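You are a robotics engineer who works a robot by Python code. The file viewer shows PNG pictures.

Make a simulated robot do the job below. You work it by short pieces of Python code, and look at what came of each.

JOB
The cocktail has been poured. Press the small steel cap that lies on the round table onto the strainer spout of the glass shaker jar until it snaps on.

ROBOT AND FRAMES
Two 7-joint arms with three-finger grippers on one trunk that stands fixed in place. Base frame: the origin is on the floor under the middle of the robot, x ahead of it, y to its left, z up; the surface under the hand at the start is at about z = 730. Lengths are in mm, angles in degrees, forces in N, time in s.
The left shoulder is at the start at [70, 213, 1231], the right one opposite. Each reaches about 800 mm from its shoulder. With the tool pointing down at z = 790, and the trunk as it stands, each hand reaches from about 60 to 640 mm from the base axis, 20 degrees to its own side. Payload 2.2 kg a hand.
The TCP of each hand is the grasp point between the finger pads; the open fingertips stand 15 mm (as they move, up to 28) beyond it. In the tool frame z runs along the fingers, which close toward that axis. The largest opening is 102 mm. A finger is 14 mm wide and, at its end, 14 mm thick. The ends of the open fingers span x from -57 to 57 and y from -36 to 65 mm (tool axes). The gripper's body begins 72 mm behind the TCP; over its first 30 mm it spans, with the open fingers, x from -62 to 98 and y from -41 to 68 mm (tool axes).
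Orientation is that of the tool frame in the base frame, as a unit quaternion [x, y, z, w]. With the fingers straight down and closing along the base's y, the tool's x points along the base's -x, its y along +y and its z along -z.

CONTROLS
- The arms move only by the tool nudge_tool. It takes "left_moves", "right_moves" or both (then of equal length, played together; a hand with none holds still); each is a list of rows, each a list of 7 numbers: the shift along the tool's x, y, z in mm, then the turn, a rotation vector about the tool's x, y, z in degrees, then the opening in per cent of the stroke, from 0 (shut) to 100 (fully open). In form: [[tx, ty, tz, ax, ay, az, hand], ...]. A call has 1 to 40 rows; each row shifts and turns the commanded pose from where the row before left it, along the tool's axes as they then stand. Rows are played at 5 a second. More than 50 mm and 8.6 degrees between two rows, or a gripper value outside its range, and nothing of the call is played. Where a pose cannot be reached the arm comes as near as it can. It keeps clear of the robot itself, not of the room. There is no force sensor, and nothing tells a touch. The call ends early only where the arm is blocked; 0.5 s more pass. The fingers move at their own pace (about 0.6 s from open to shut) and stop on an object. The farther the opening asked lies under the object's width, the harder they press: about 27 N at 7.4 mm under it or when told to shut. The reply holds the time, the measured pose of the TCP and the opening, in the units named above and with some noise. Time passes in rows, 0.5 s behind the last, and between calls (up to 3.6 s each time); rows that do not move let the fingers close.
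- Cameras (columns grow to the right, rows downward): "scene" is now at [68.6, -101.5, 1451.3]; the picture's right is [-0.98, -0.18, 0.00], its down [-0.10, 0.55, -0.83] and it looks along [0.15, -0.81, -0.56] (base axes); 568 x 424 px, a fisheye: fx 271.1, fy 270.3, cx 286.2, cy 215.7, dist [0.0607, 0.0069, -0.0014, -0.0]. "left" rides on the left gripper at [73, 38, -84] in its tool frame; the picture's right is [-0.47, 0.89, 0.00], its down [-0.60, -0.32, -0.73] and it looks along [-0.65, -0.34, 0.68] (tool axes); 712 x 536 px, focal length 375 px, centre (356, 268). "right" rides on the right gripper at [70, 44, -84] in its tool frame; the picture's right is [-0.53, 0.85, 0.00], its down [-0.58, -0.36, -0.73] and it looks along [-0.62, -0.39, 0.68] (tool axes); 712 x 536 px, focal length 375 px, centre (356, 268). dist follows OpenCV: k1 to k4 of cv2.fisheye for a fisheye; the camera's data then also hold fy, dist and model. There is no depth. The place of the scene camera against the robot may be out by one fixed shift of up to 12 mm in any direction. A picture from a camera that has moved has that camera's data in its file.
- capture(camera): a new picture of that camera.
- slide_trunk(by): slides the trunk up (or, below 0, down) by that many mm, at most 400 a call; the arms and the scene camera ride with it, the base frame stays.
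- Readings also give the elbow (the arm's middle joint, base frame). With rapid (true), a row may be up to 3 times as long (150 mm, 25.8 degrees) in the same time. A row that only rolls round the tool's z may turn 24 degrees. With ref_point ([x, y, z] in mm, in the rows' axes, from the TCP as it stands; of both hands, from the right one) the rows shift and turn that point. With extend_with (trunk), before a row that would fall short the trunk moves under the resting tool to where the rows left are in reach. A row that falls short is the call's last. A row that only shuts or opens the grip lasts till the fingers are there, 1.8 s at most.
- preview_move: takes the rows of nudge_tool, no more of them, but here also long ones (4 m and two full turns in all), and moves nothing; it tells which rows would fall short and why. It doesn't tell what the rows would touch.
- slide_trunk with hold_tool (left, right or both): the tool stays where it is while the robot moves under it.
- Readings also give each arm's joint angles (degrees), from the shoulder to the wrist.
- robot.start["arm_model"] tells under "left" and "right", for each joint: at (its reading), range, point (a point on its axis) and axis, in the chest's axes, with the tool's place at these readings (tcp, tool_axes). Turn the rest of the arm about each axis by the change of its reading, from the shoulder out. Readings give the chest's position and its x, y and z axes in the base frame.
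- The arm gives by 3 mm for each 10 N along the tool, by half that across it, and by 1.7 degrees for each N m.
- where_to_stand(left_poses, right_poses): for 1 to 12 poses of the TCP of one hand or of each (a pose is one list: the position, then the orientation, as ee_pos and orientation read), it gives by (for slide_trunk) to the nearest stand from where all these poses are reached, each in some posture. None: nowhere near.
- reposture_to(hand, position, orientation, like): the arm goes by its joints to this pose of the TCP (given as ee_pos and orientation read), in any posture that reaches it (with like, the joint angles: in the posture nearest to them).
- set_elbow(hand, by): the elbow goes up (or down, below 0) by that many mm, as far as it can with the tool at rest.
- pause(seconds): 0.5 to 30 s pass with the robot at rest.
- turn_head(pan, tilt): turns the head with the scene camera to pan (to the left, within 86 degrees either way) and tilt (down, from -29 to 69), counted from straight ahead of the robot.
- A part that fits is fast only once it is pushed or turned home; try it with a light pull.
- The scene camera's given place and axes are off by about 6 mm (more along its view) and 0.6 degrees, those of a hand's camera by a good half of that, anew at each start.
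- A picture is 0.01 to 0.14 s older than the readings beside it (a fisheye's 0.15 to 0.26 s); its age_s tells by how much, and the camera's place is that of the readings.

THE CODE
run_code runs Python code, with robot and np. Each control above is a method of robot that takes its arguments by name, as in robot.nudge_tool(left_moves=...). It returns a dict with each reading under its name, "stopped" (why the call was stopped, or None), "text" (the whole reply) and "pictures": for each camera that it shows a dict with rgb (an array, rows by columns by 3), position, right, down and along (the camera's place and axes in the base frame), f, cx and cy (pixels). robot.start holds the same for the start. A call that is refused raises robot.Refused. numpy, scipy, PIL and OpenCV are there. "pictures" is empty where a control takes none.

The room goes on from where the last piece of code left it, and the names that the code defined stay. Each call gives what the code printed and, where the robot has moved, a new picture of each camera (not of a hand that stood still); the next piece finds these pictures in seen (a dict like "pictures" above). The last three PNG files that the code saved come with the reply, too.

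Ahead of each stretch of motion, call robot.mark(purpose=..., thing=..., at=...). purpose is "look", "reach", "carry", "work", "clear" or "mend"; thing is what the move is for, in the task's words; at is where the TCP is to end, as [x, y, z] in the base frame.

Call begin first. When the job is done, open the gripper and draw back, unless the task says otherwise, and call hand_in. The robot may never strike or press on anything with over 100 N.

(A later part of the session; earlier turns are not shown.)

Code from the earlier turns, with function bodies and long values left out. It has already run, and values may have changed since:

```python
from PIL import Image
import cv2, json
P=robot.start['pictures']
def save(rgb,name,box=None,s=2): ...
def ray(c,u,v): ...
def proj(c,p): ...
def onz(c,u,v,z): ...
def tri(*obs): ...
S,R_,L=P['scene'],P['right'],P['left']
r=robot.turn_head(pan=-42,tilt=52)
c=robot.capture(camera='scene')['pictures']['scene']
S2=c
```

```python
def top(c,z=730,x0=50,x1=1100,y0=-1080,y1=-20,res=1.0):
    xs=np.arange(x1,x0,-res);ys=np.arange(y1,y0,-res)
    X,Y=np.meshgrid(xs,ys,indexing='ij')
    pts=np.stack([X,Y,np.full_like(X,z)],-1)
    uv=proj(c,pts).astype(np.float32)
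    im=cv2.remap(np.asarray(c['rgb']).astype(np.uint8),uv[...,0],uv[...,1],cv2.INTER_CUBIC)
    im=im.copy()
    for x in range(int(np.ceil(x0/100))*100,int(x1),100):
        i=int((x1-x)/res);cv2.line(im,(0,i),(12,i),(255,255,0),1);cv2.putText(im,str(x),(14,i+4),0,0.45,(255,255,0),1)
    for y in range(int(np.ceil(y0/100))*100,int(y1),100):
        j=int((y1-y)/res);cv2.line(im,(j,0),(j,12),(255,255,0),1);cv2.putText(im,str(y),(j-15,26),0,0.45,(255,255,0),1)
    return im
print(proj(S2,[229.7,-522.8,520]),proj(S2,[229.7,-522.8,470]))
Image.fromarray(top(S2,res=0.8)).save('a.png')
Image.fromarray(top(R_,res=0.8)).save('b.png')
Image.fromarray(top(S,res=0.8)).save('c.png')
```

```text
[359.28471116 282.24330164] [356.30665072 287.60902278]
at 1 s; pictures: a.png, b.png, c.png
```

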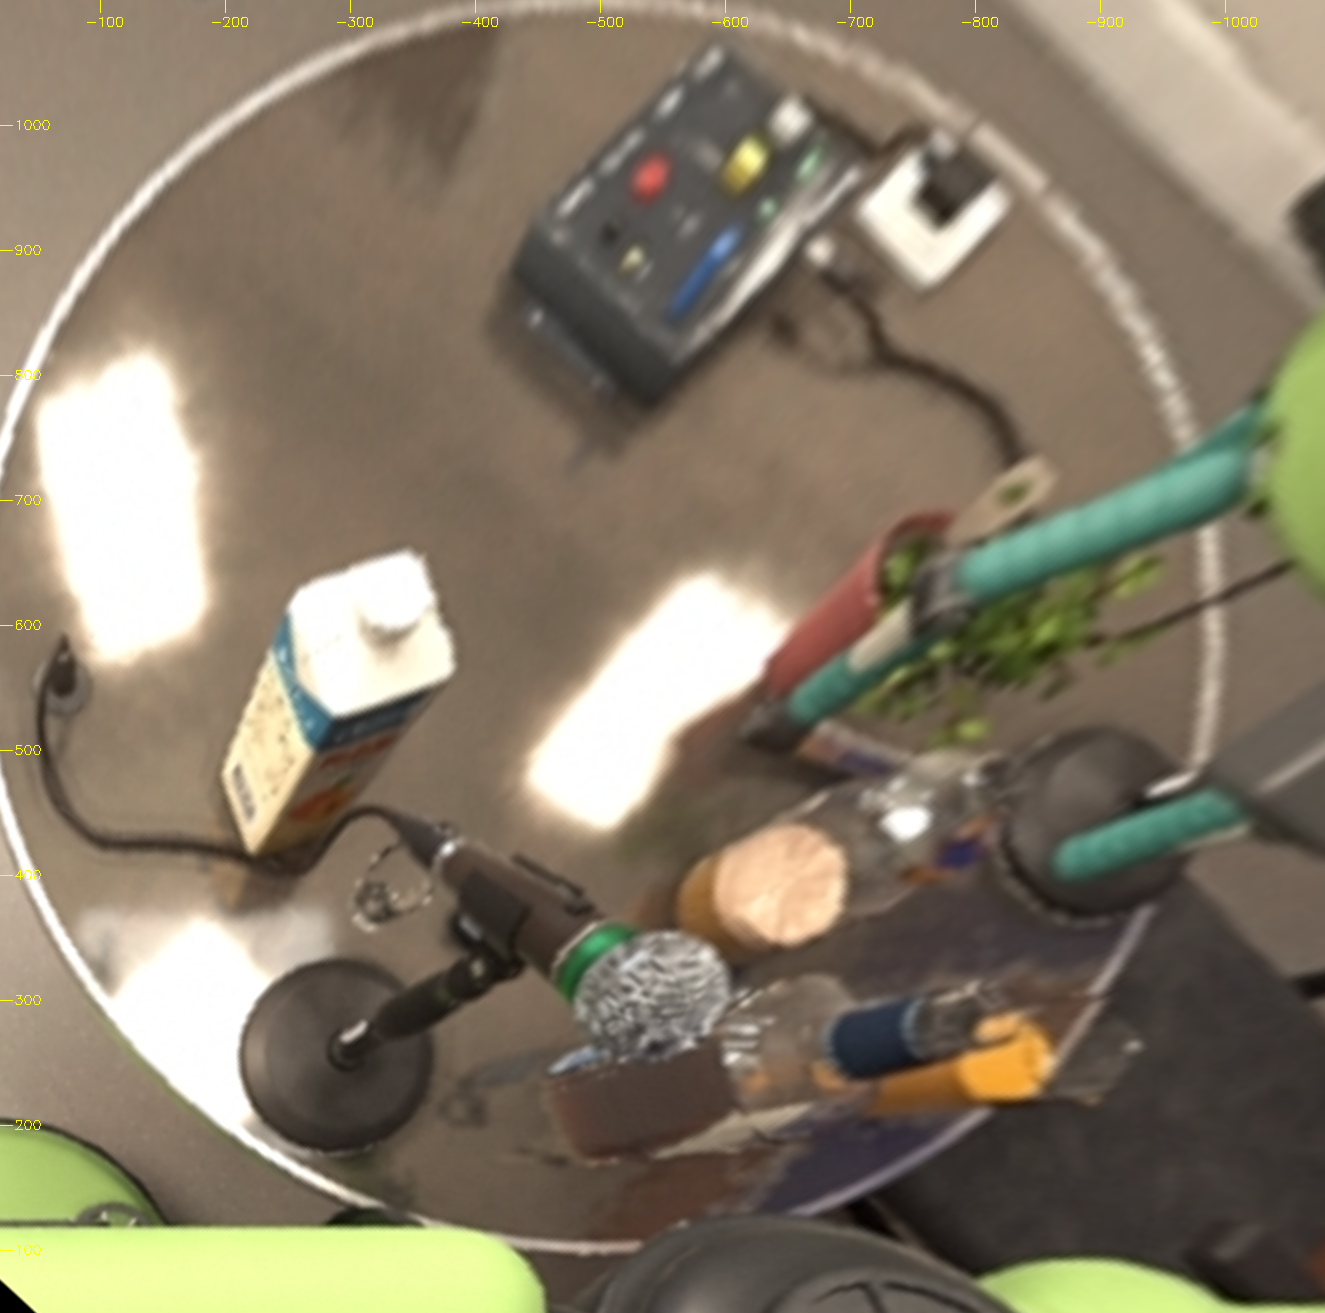

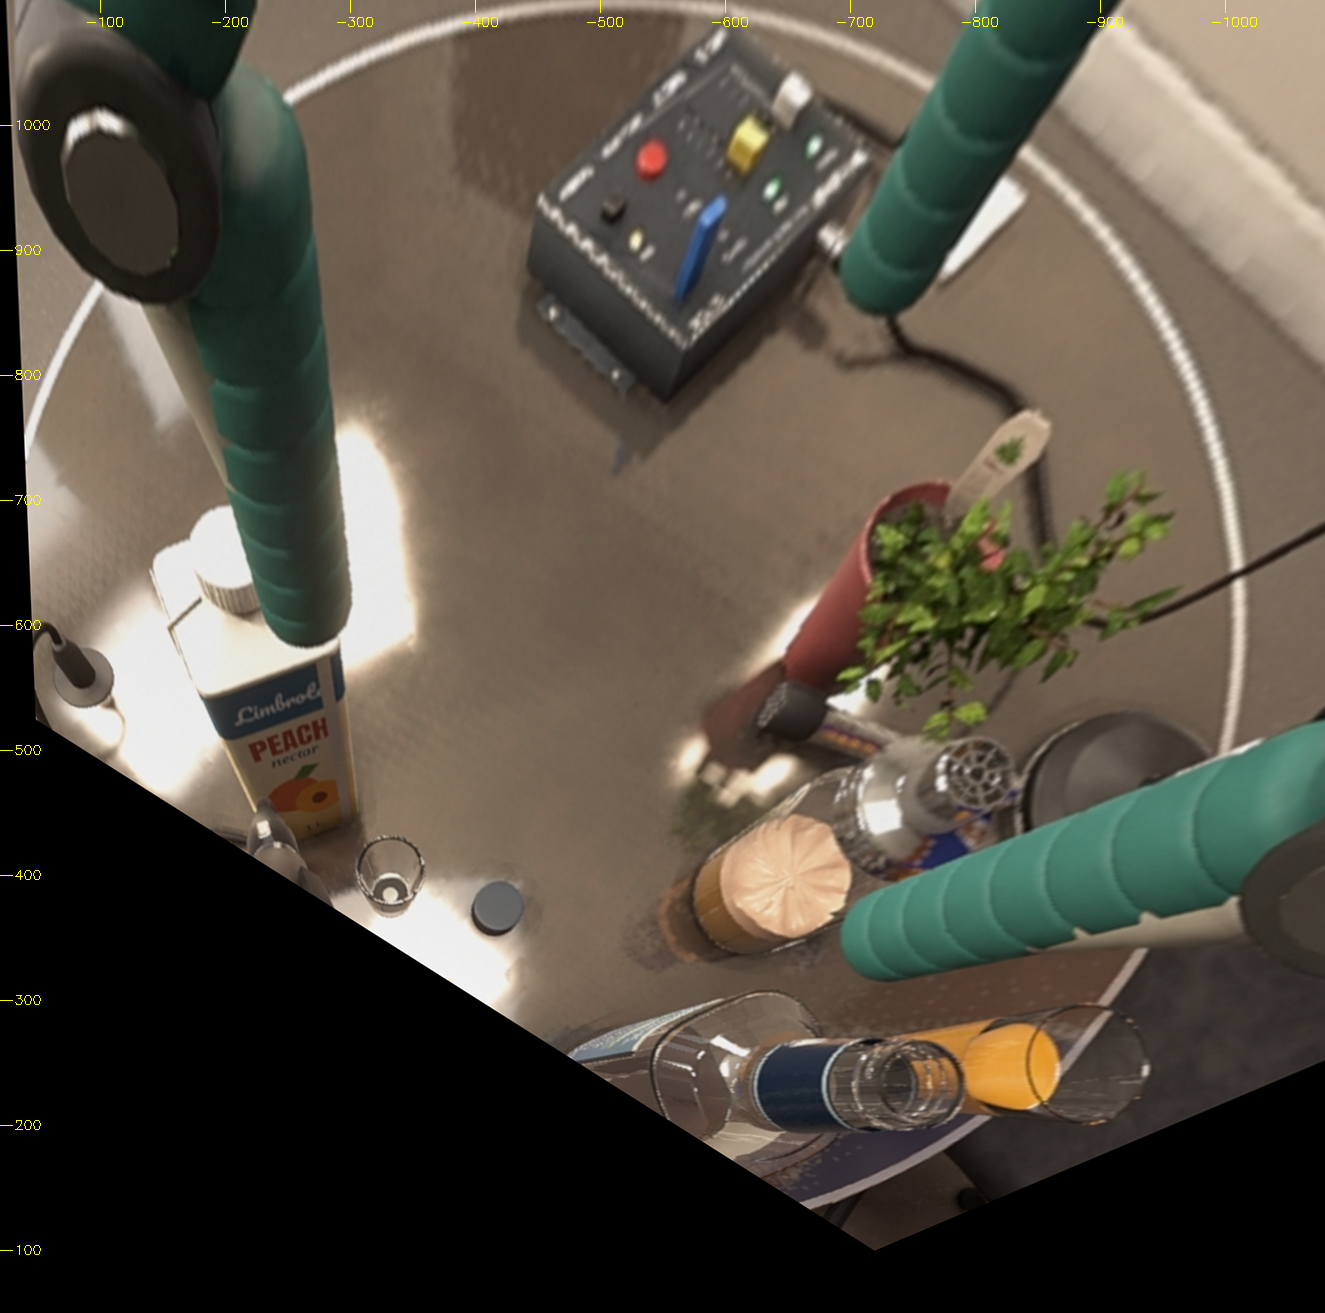

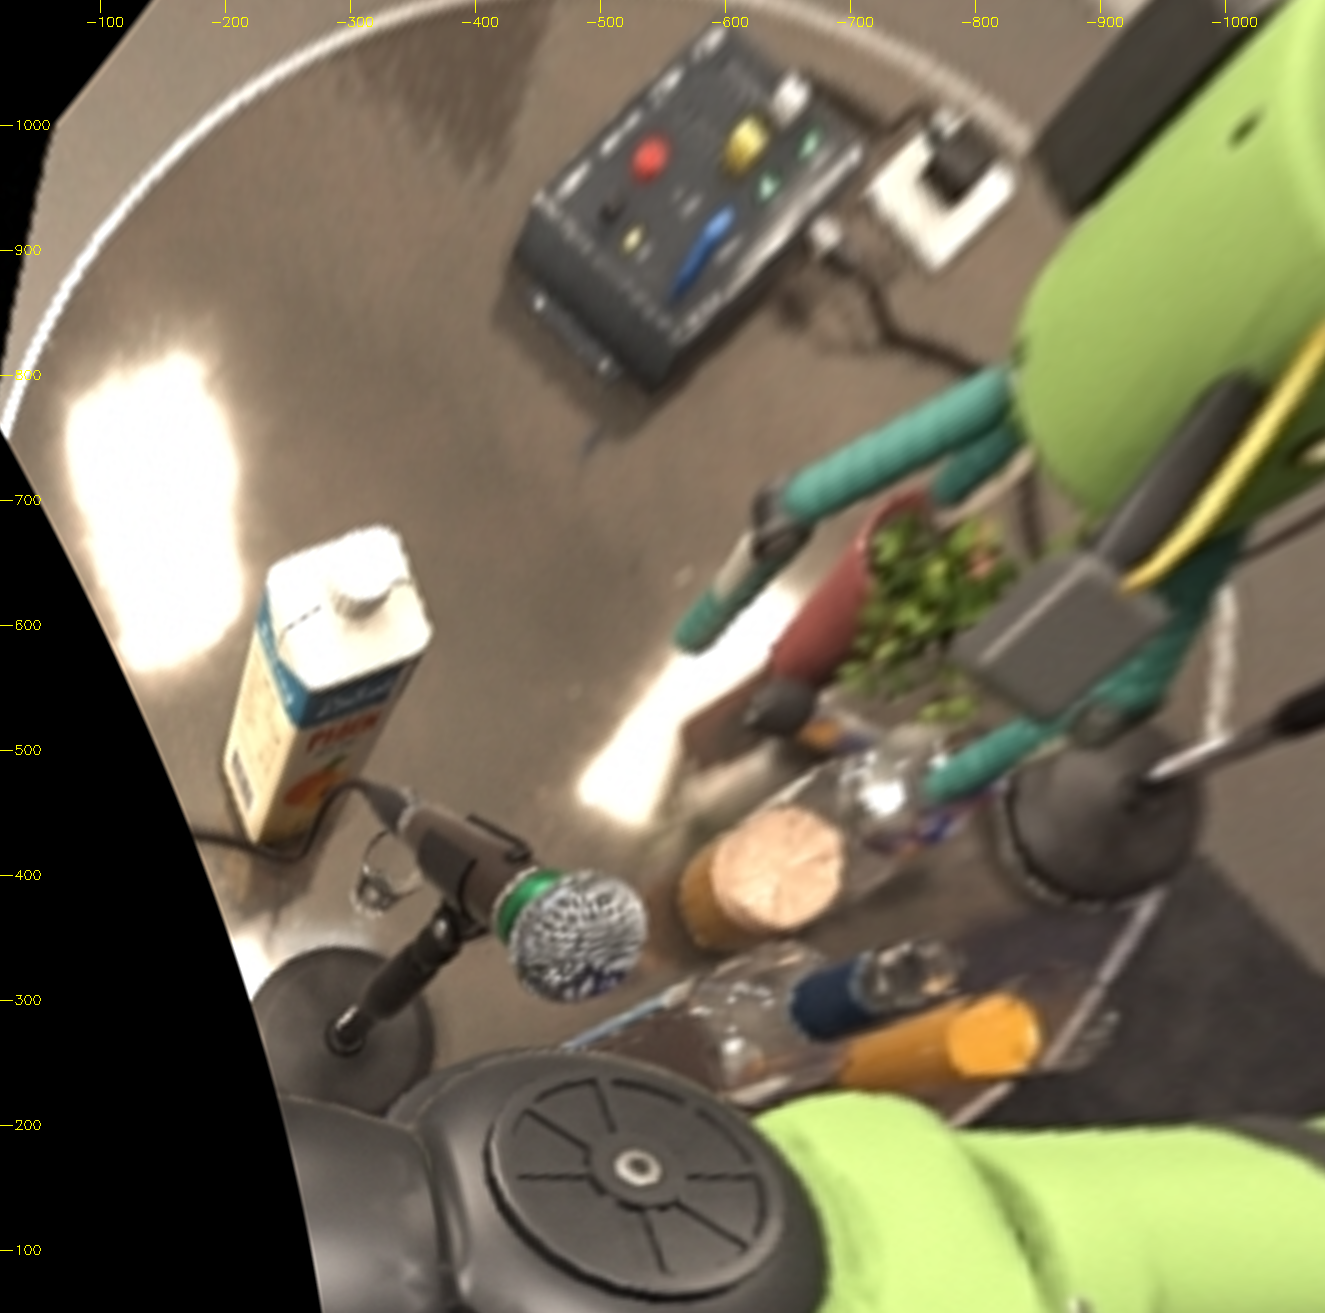

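```python
def avg(cam,n=8):
    cs=[robot.capture(camera=cam)['pictures'][cam] for i in range(n)]
    c=dict(cs[-1]);c['rgb']=np.mean([np.asarray(x['rgb'],float) for x in cs],0)
    for k in ['position','right','down','along']: c[k]=np.mean([x[k] for x in cs],0)
    return c
def enh(rgb,box,s,name,lo=1,hi=97):
    a=np.asarray(rgb,float)[box[1]:box[3],box[0]:box[2]]
    l,h=np.percentile(a,lo),np.percentile(a,hi)
    a=np.clip((a-l)/(h-l),0,1)*255
    a=cv2.resize(a.astype(np.float32),None,fx=s,fy=s,interpolation=cv2.INTER_CUBIC)
    Image.fromarray(np.clip(a,0,255).astype(np.uint8)).save(name)
S2=avg('scene');R0=avg('right');L0=avg('left')
enh(S2['rgb'],(320,235,420,325),13,'a.png')
enh(S2['rgb'],(300,140,440,240),10,'b.png')
enh(R0['rgb'],(0,0,330,330),4,'c.png')
```

```text
at 1 s; pictures: a.png, b.png, c.png
```

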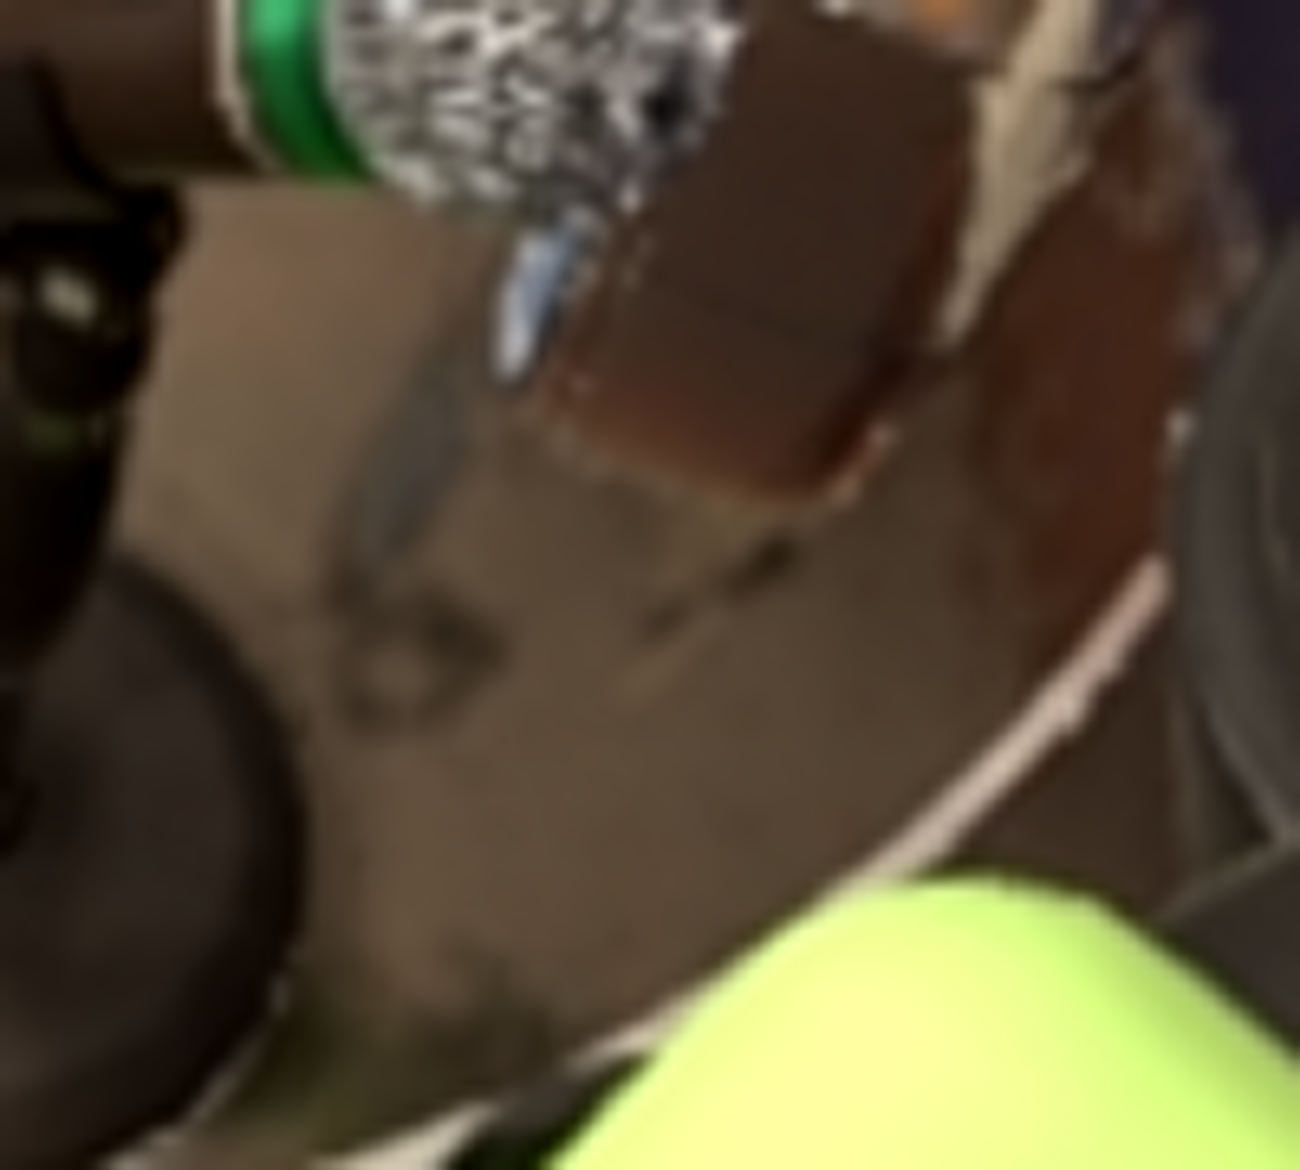

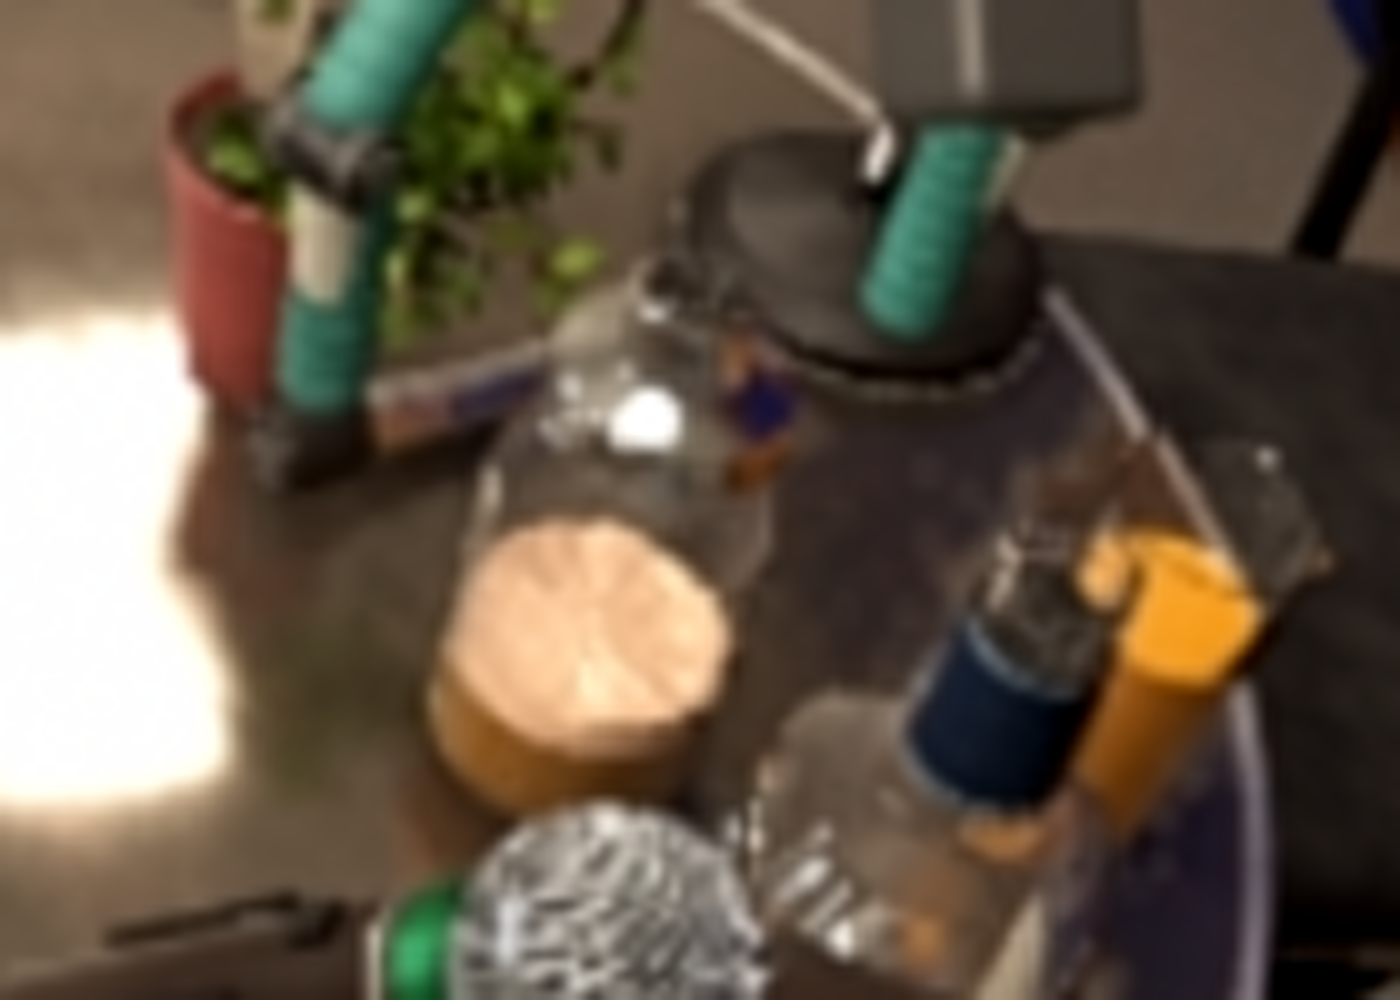

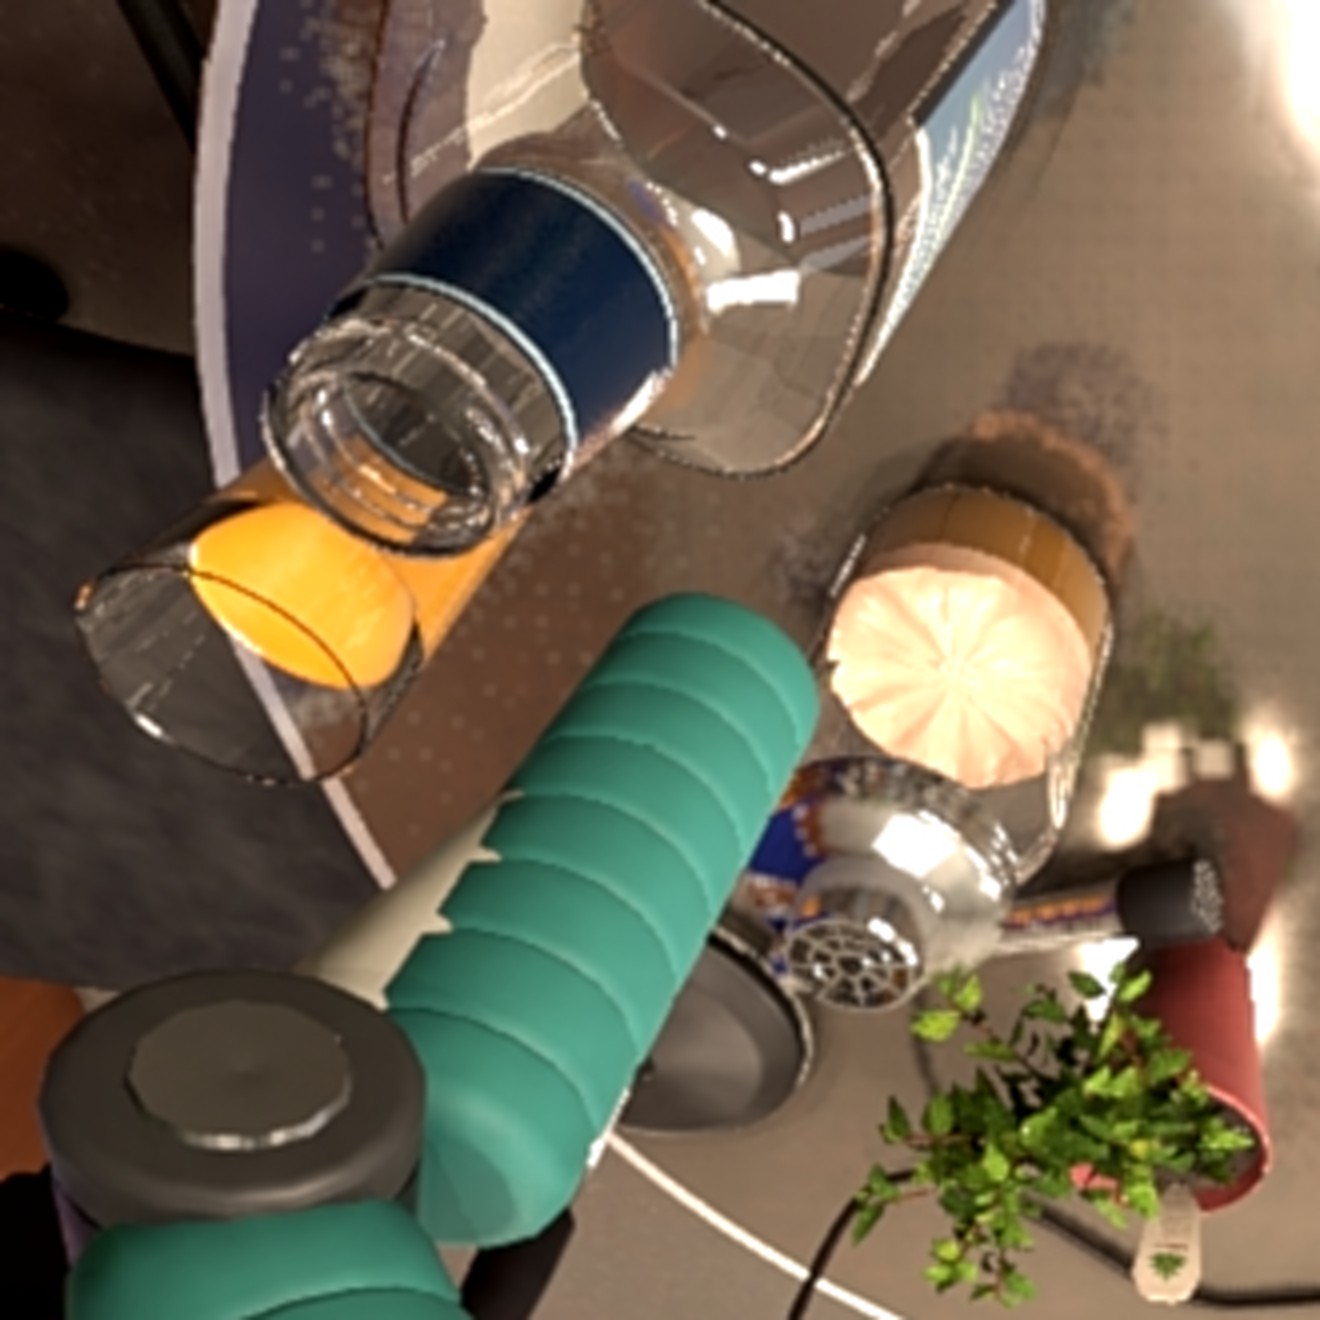

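```python
enh(S2['rgb'],(215,255,330,350),11,'a.png',lo=0,hi=100)
Image.fromarray(top(L0,res=0.8)).save('b.png')
enh(R0['rgb'],(430,0,712,160),5,'c.png',lo=0,hi=100)
```

```text
at 1 s; pictures: a.png, b.png, c.png
```

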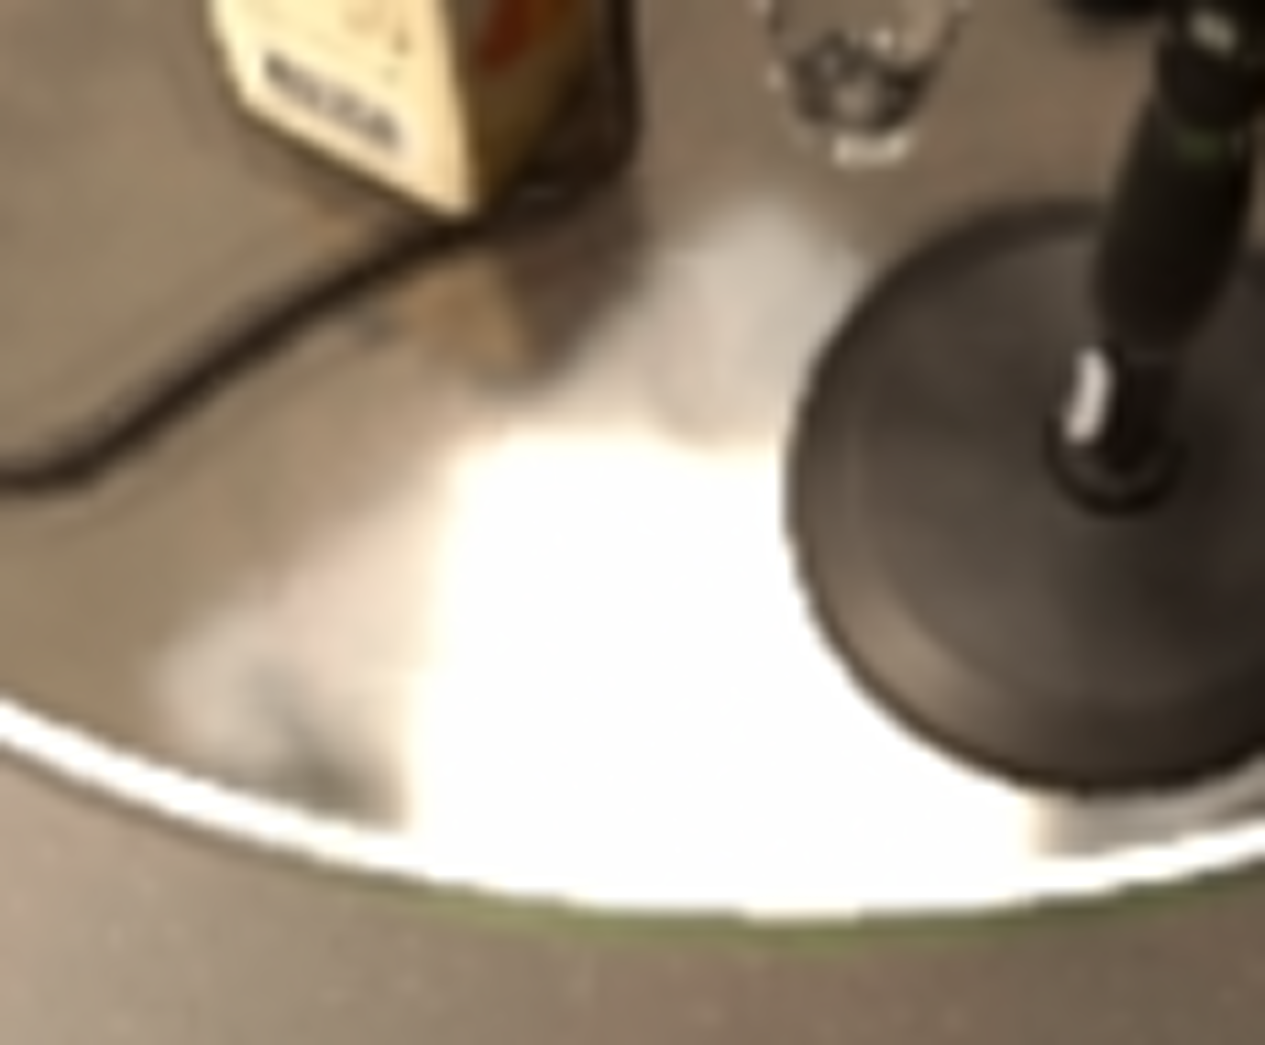

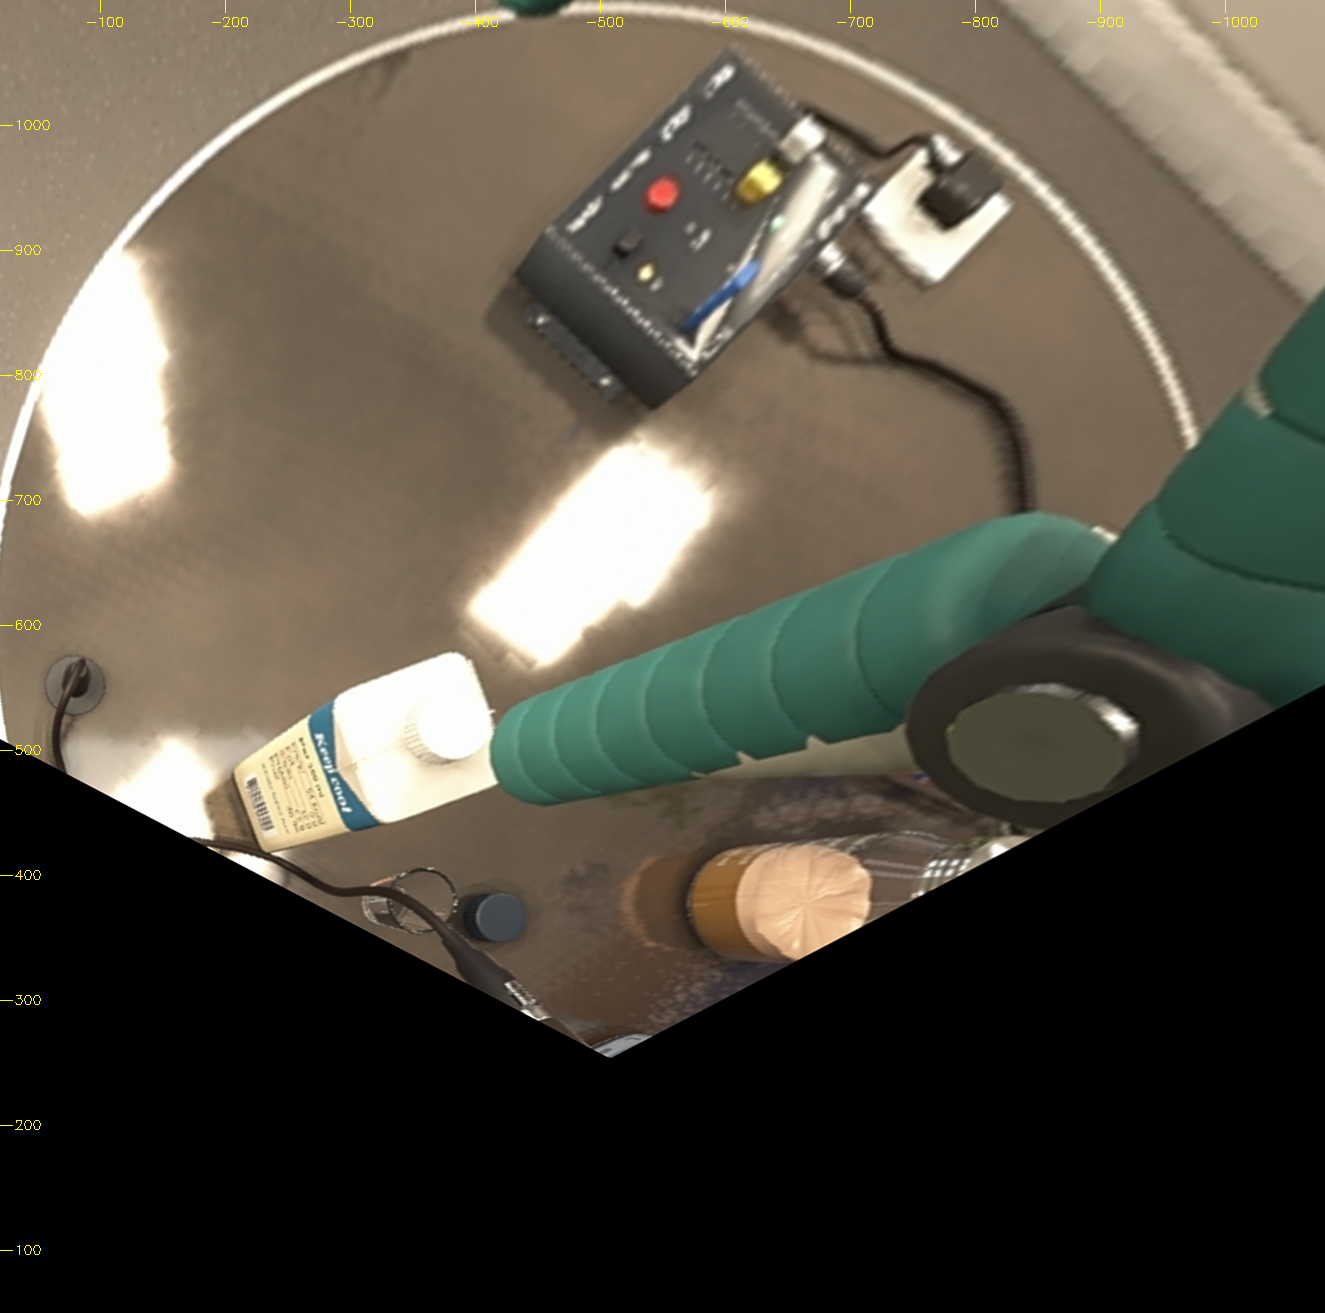

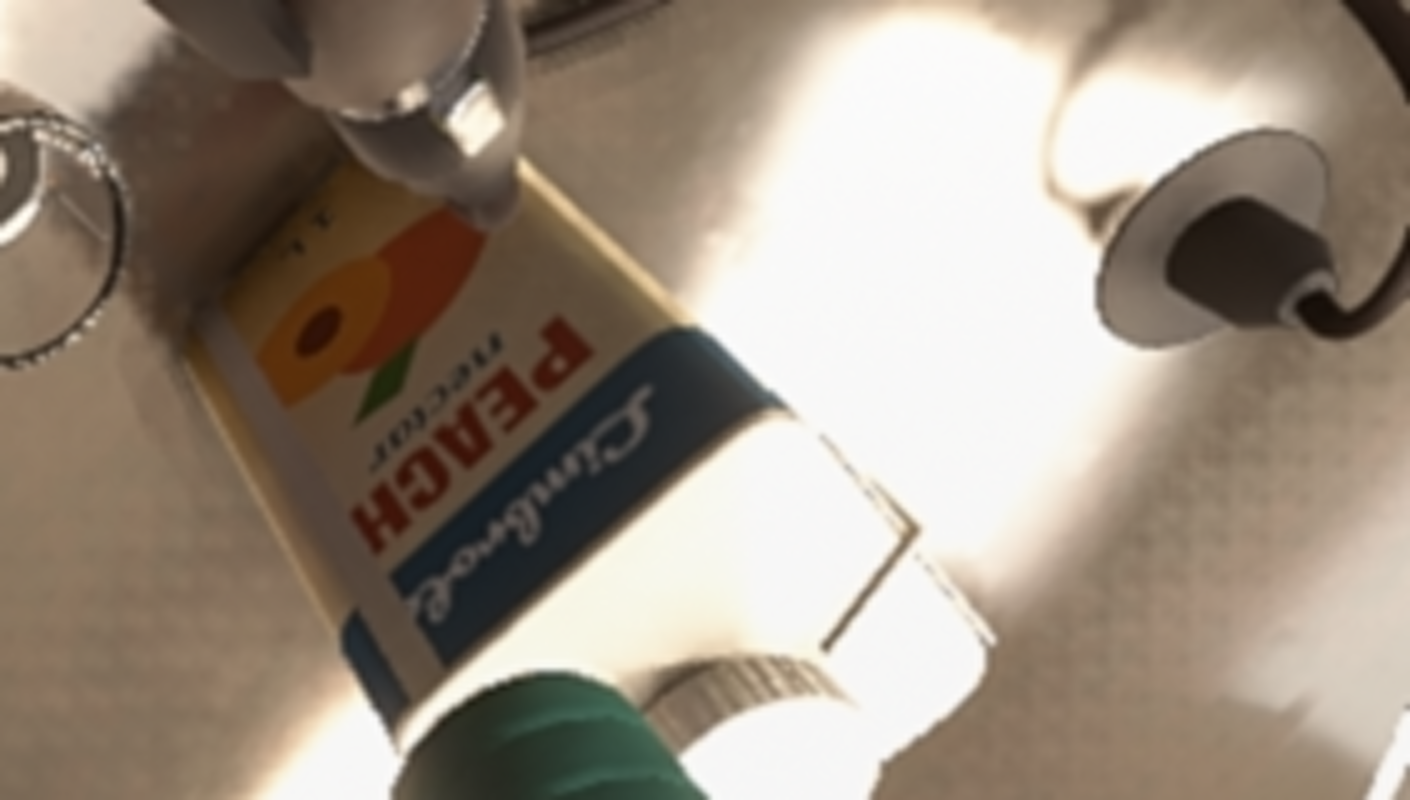

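```python
robot.mark(purpose="look",thing="small steel cap on the round table",at=[295.7,-372.0,1151.4])
r=robot.turn_head(pan=10,tilt=62)
S3=avg('scene',4)
print({a:b for a,b in S3.items() if a!='rgb'})
save(S3['rgb'],'s.png',(260,60,568,380),4)
Image.fromarray(top(S3,x0=80,x1=700,y0=-850,y1=-20,res=0.6)).save('a.png')
```

```text
{'position': array([ 121.6,   12.7, 1407.7]), 'right': array([ 0.1742, -0.9847,  0.    ]), 'down': array([-0.8695, -0.1539, -0.4693]), 'along': array([ 0.4621,  0.0818, -0.8831]), 'f': 271.1, 'cx': 286.2, 'cy': 215.7, 'fy': 270.3, 'dist': array([ 0.0607,  0.0069, -0.0014, -0.    ]), 'model': 'fisheye', 'age_s': 0.245}
at 3 s; pictures: scene, s.png, a.png
```

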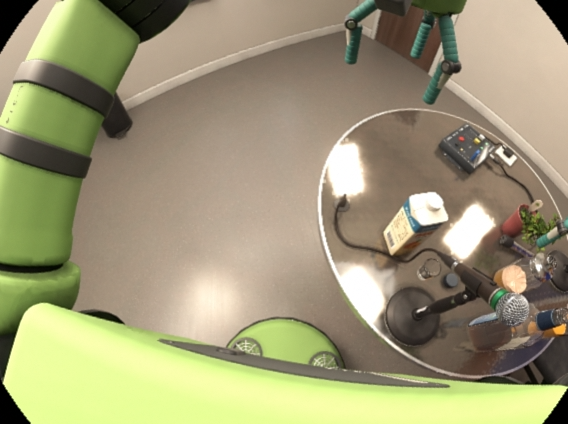

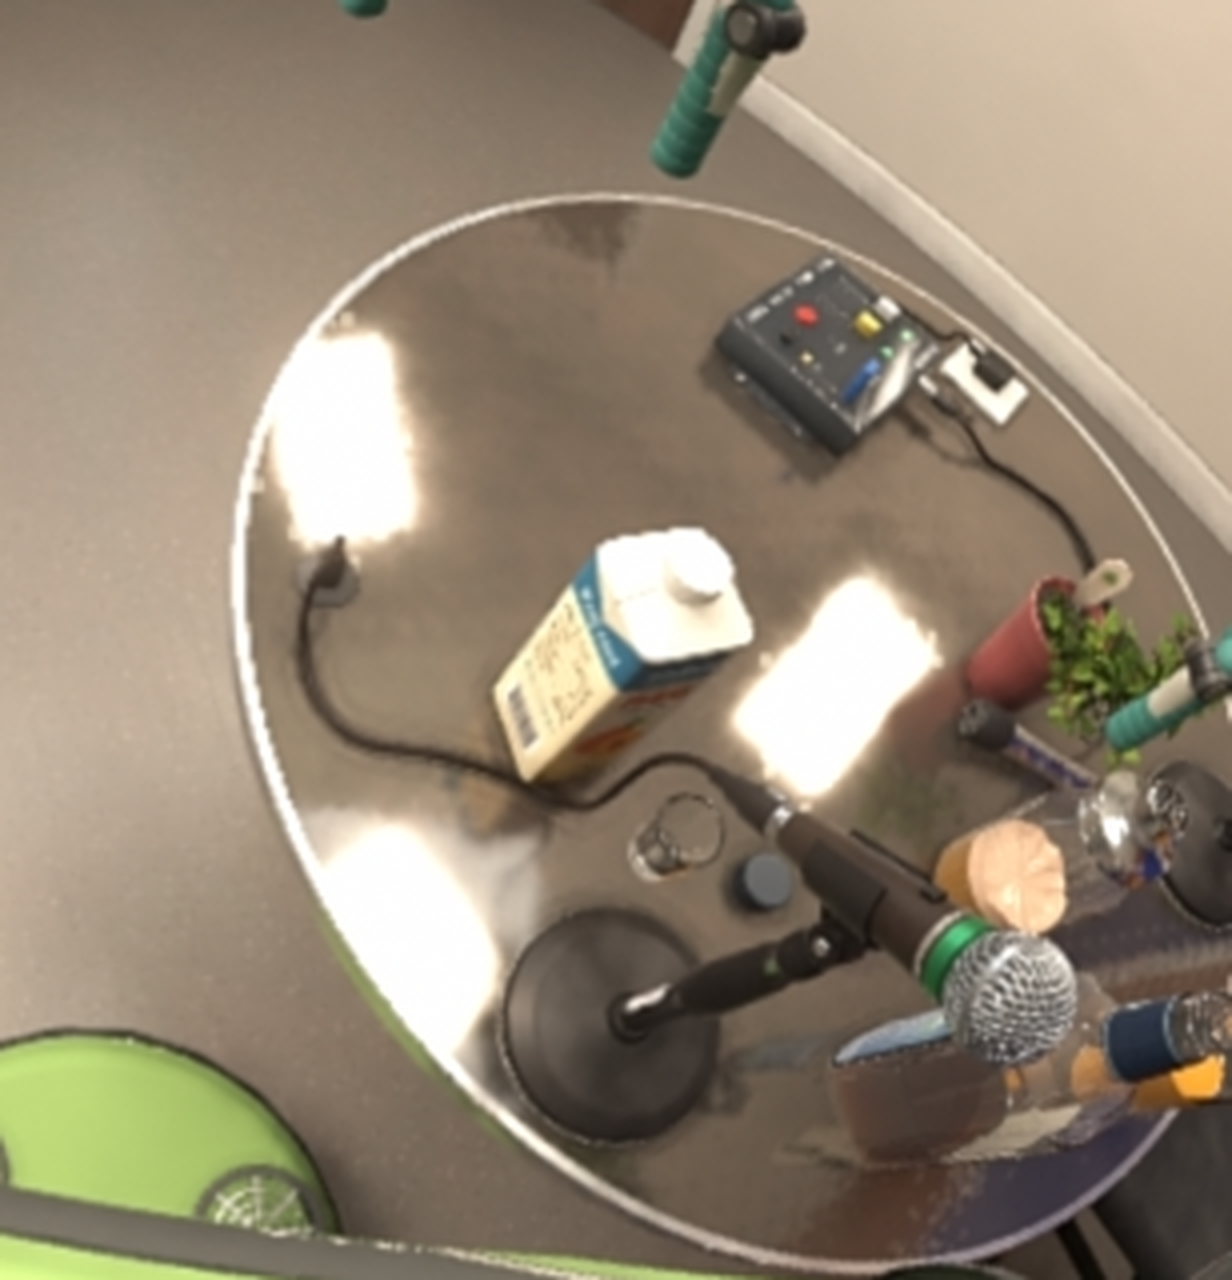

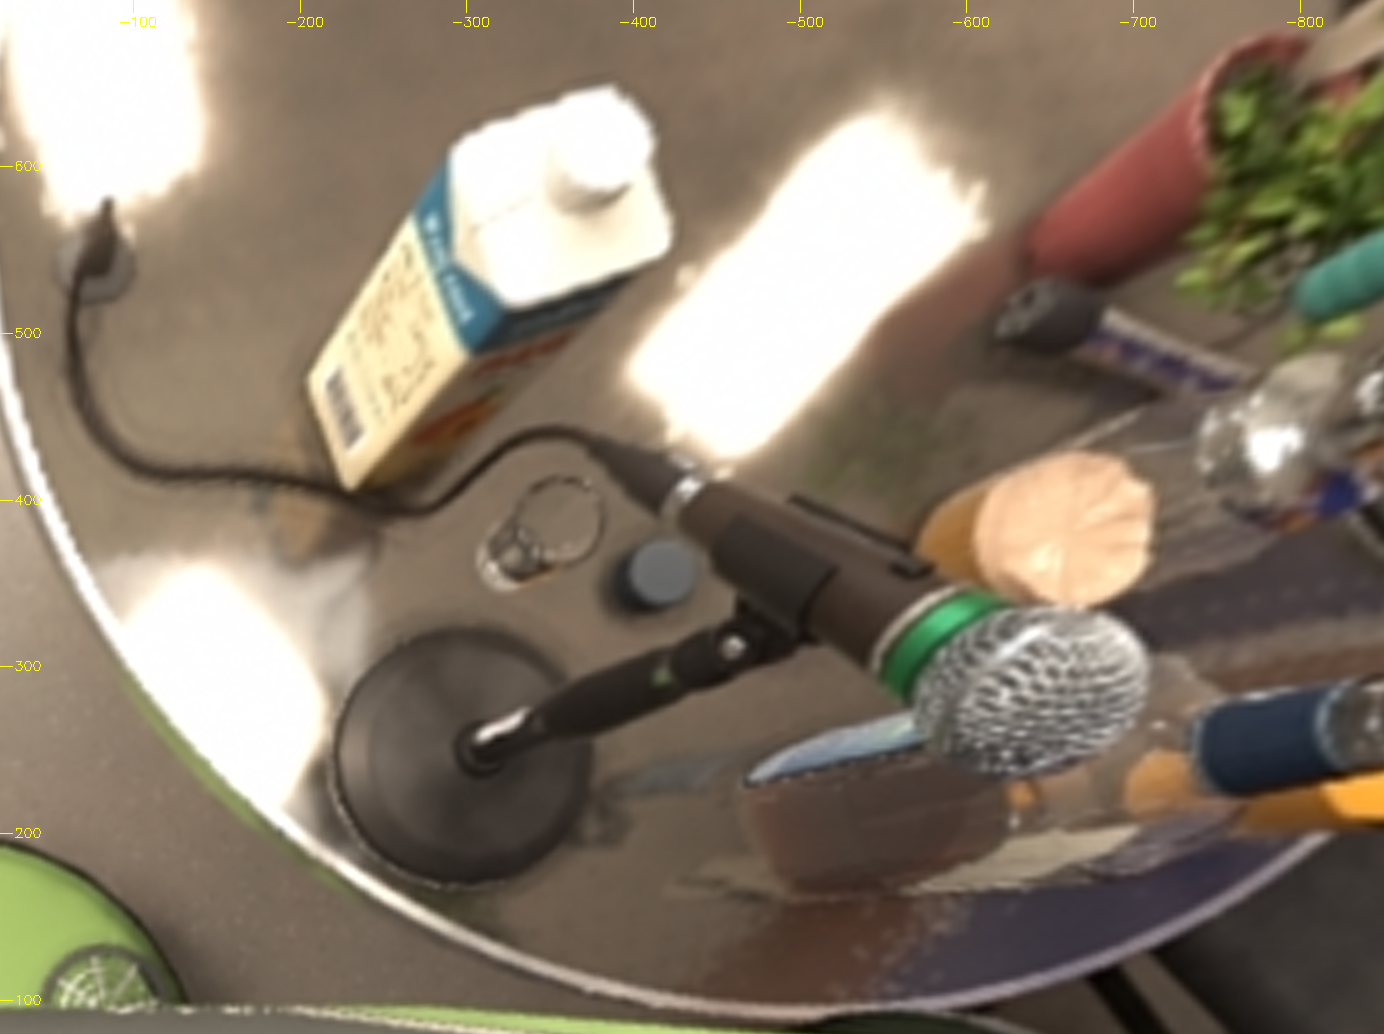

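```python
enh(S3['rgb'],(470,210,568,370),9,'a.png',lo=0,hi=99)
enh(R0['rgb'],(80,0,270,140),8,'b.png',lo=0,hi=99.5)
enh(L0['rgb'],(0,60,130,240),8,'c.png',lo=0,hi=99.5)
```

```text
at 3 s; pictures: a.png, b.png, c.png
```

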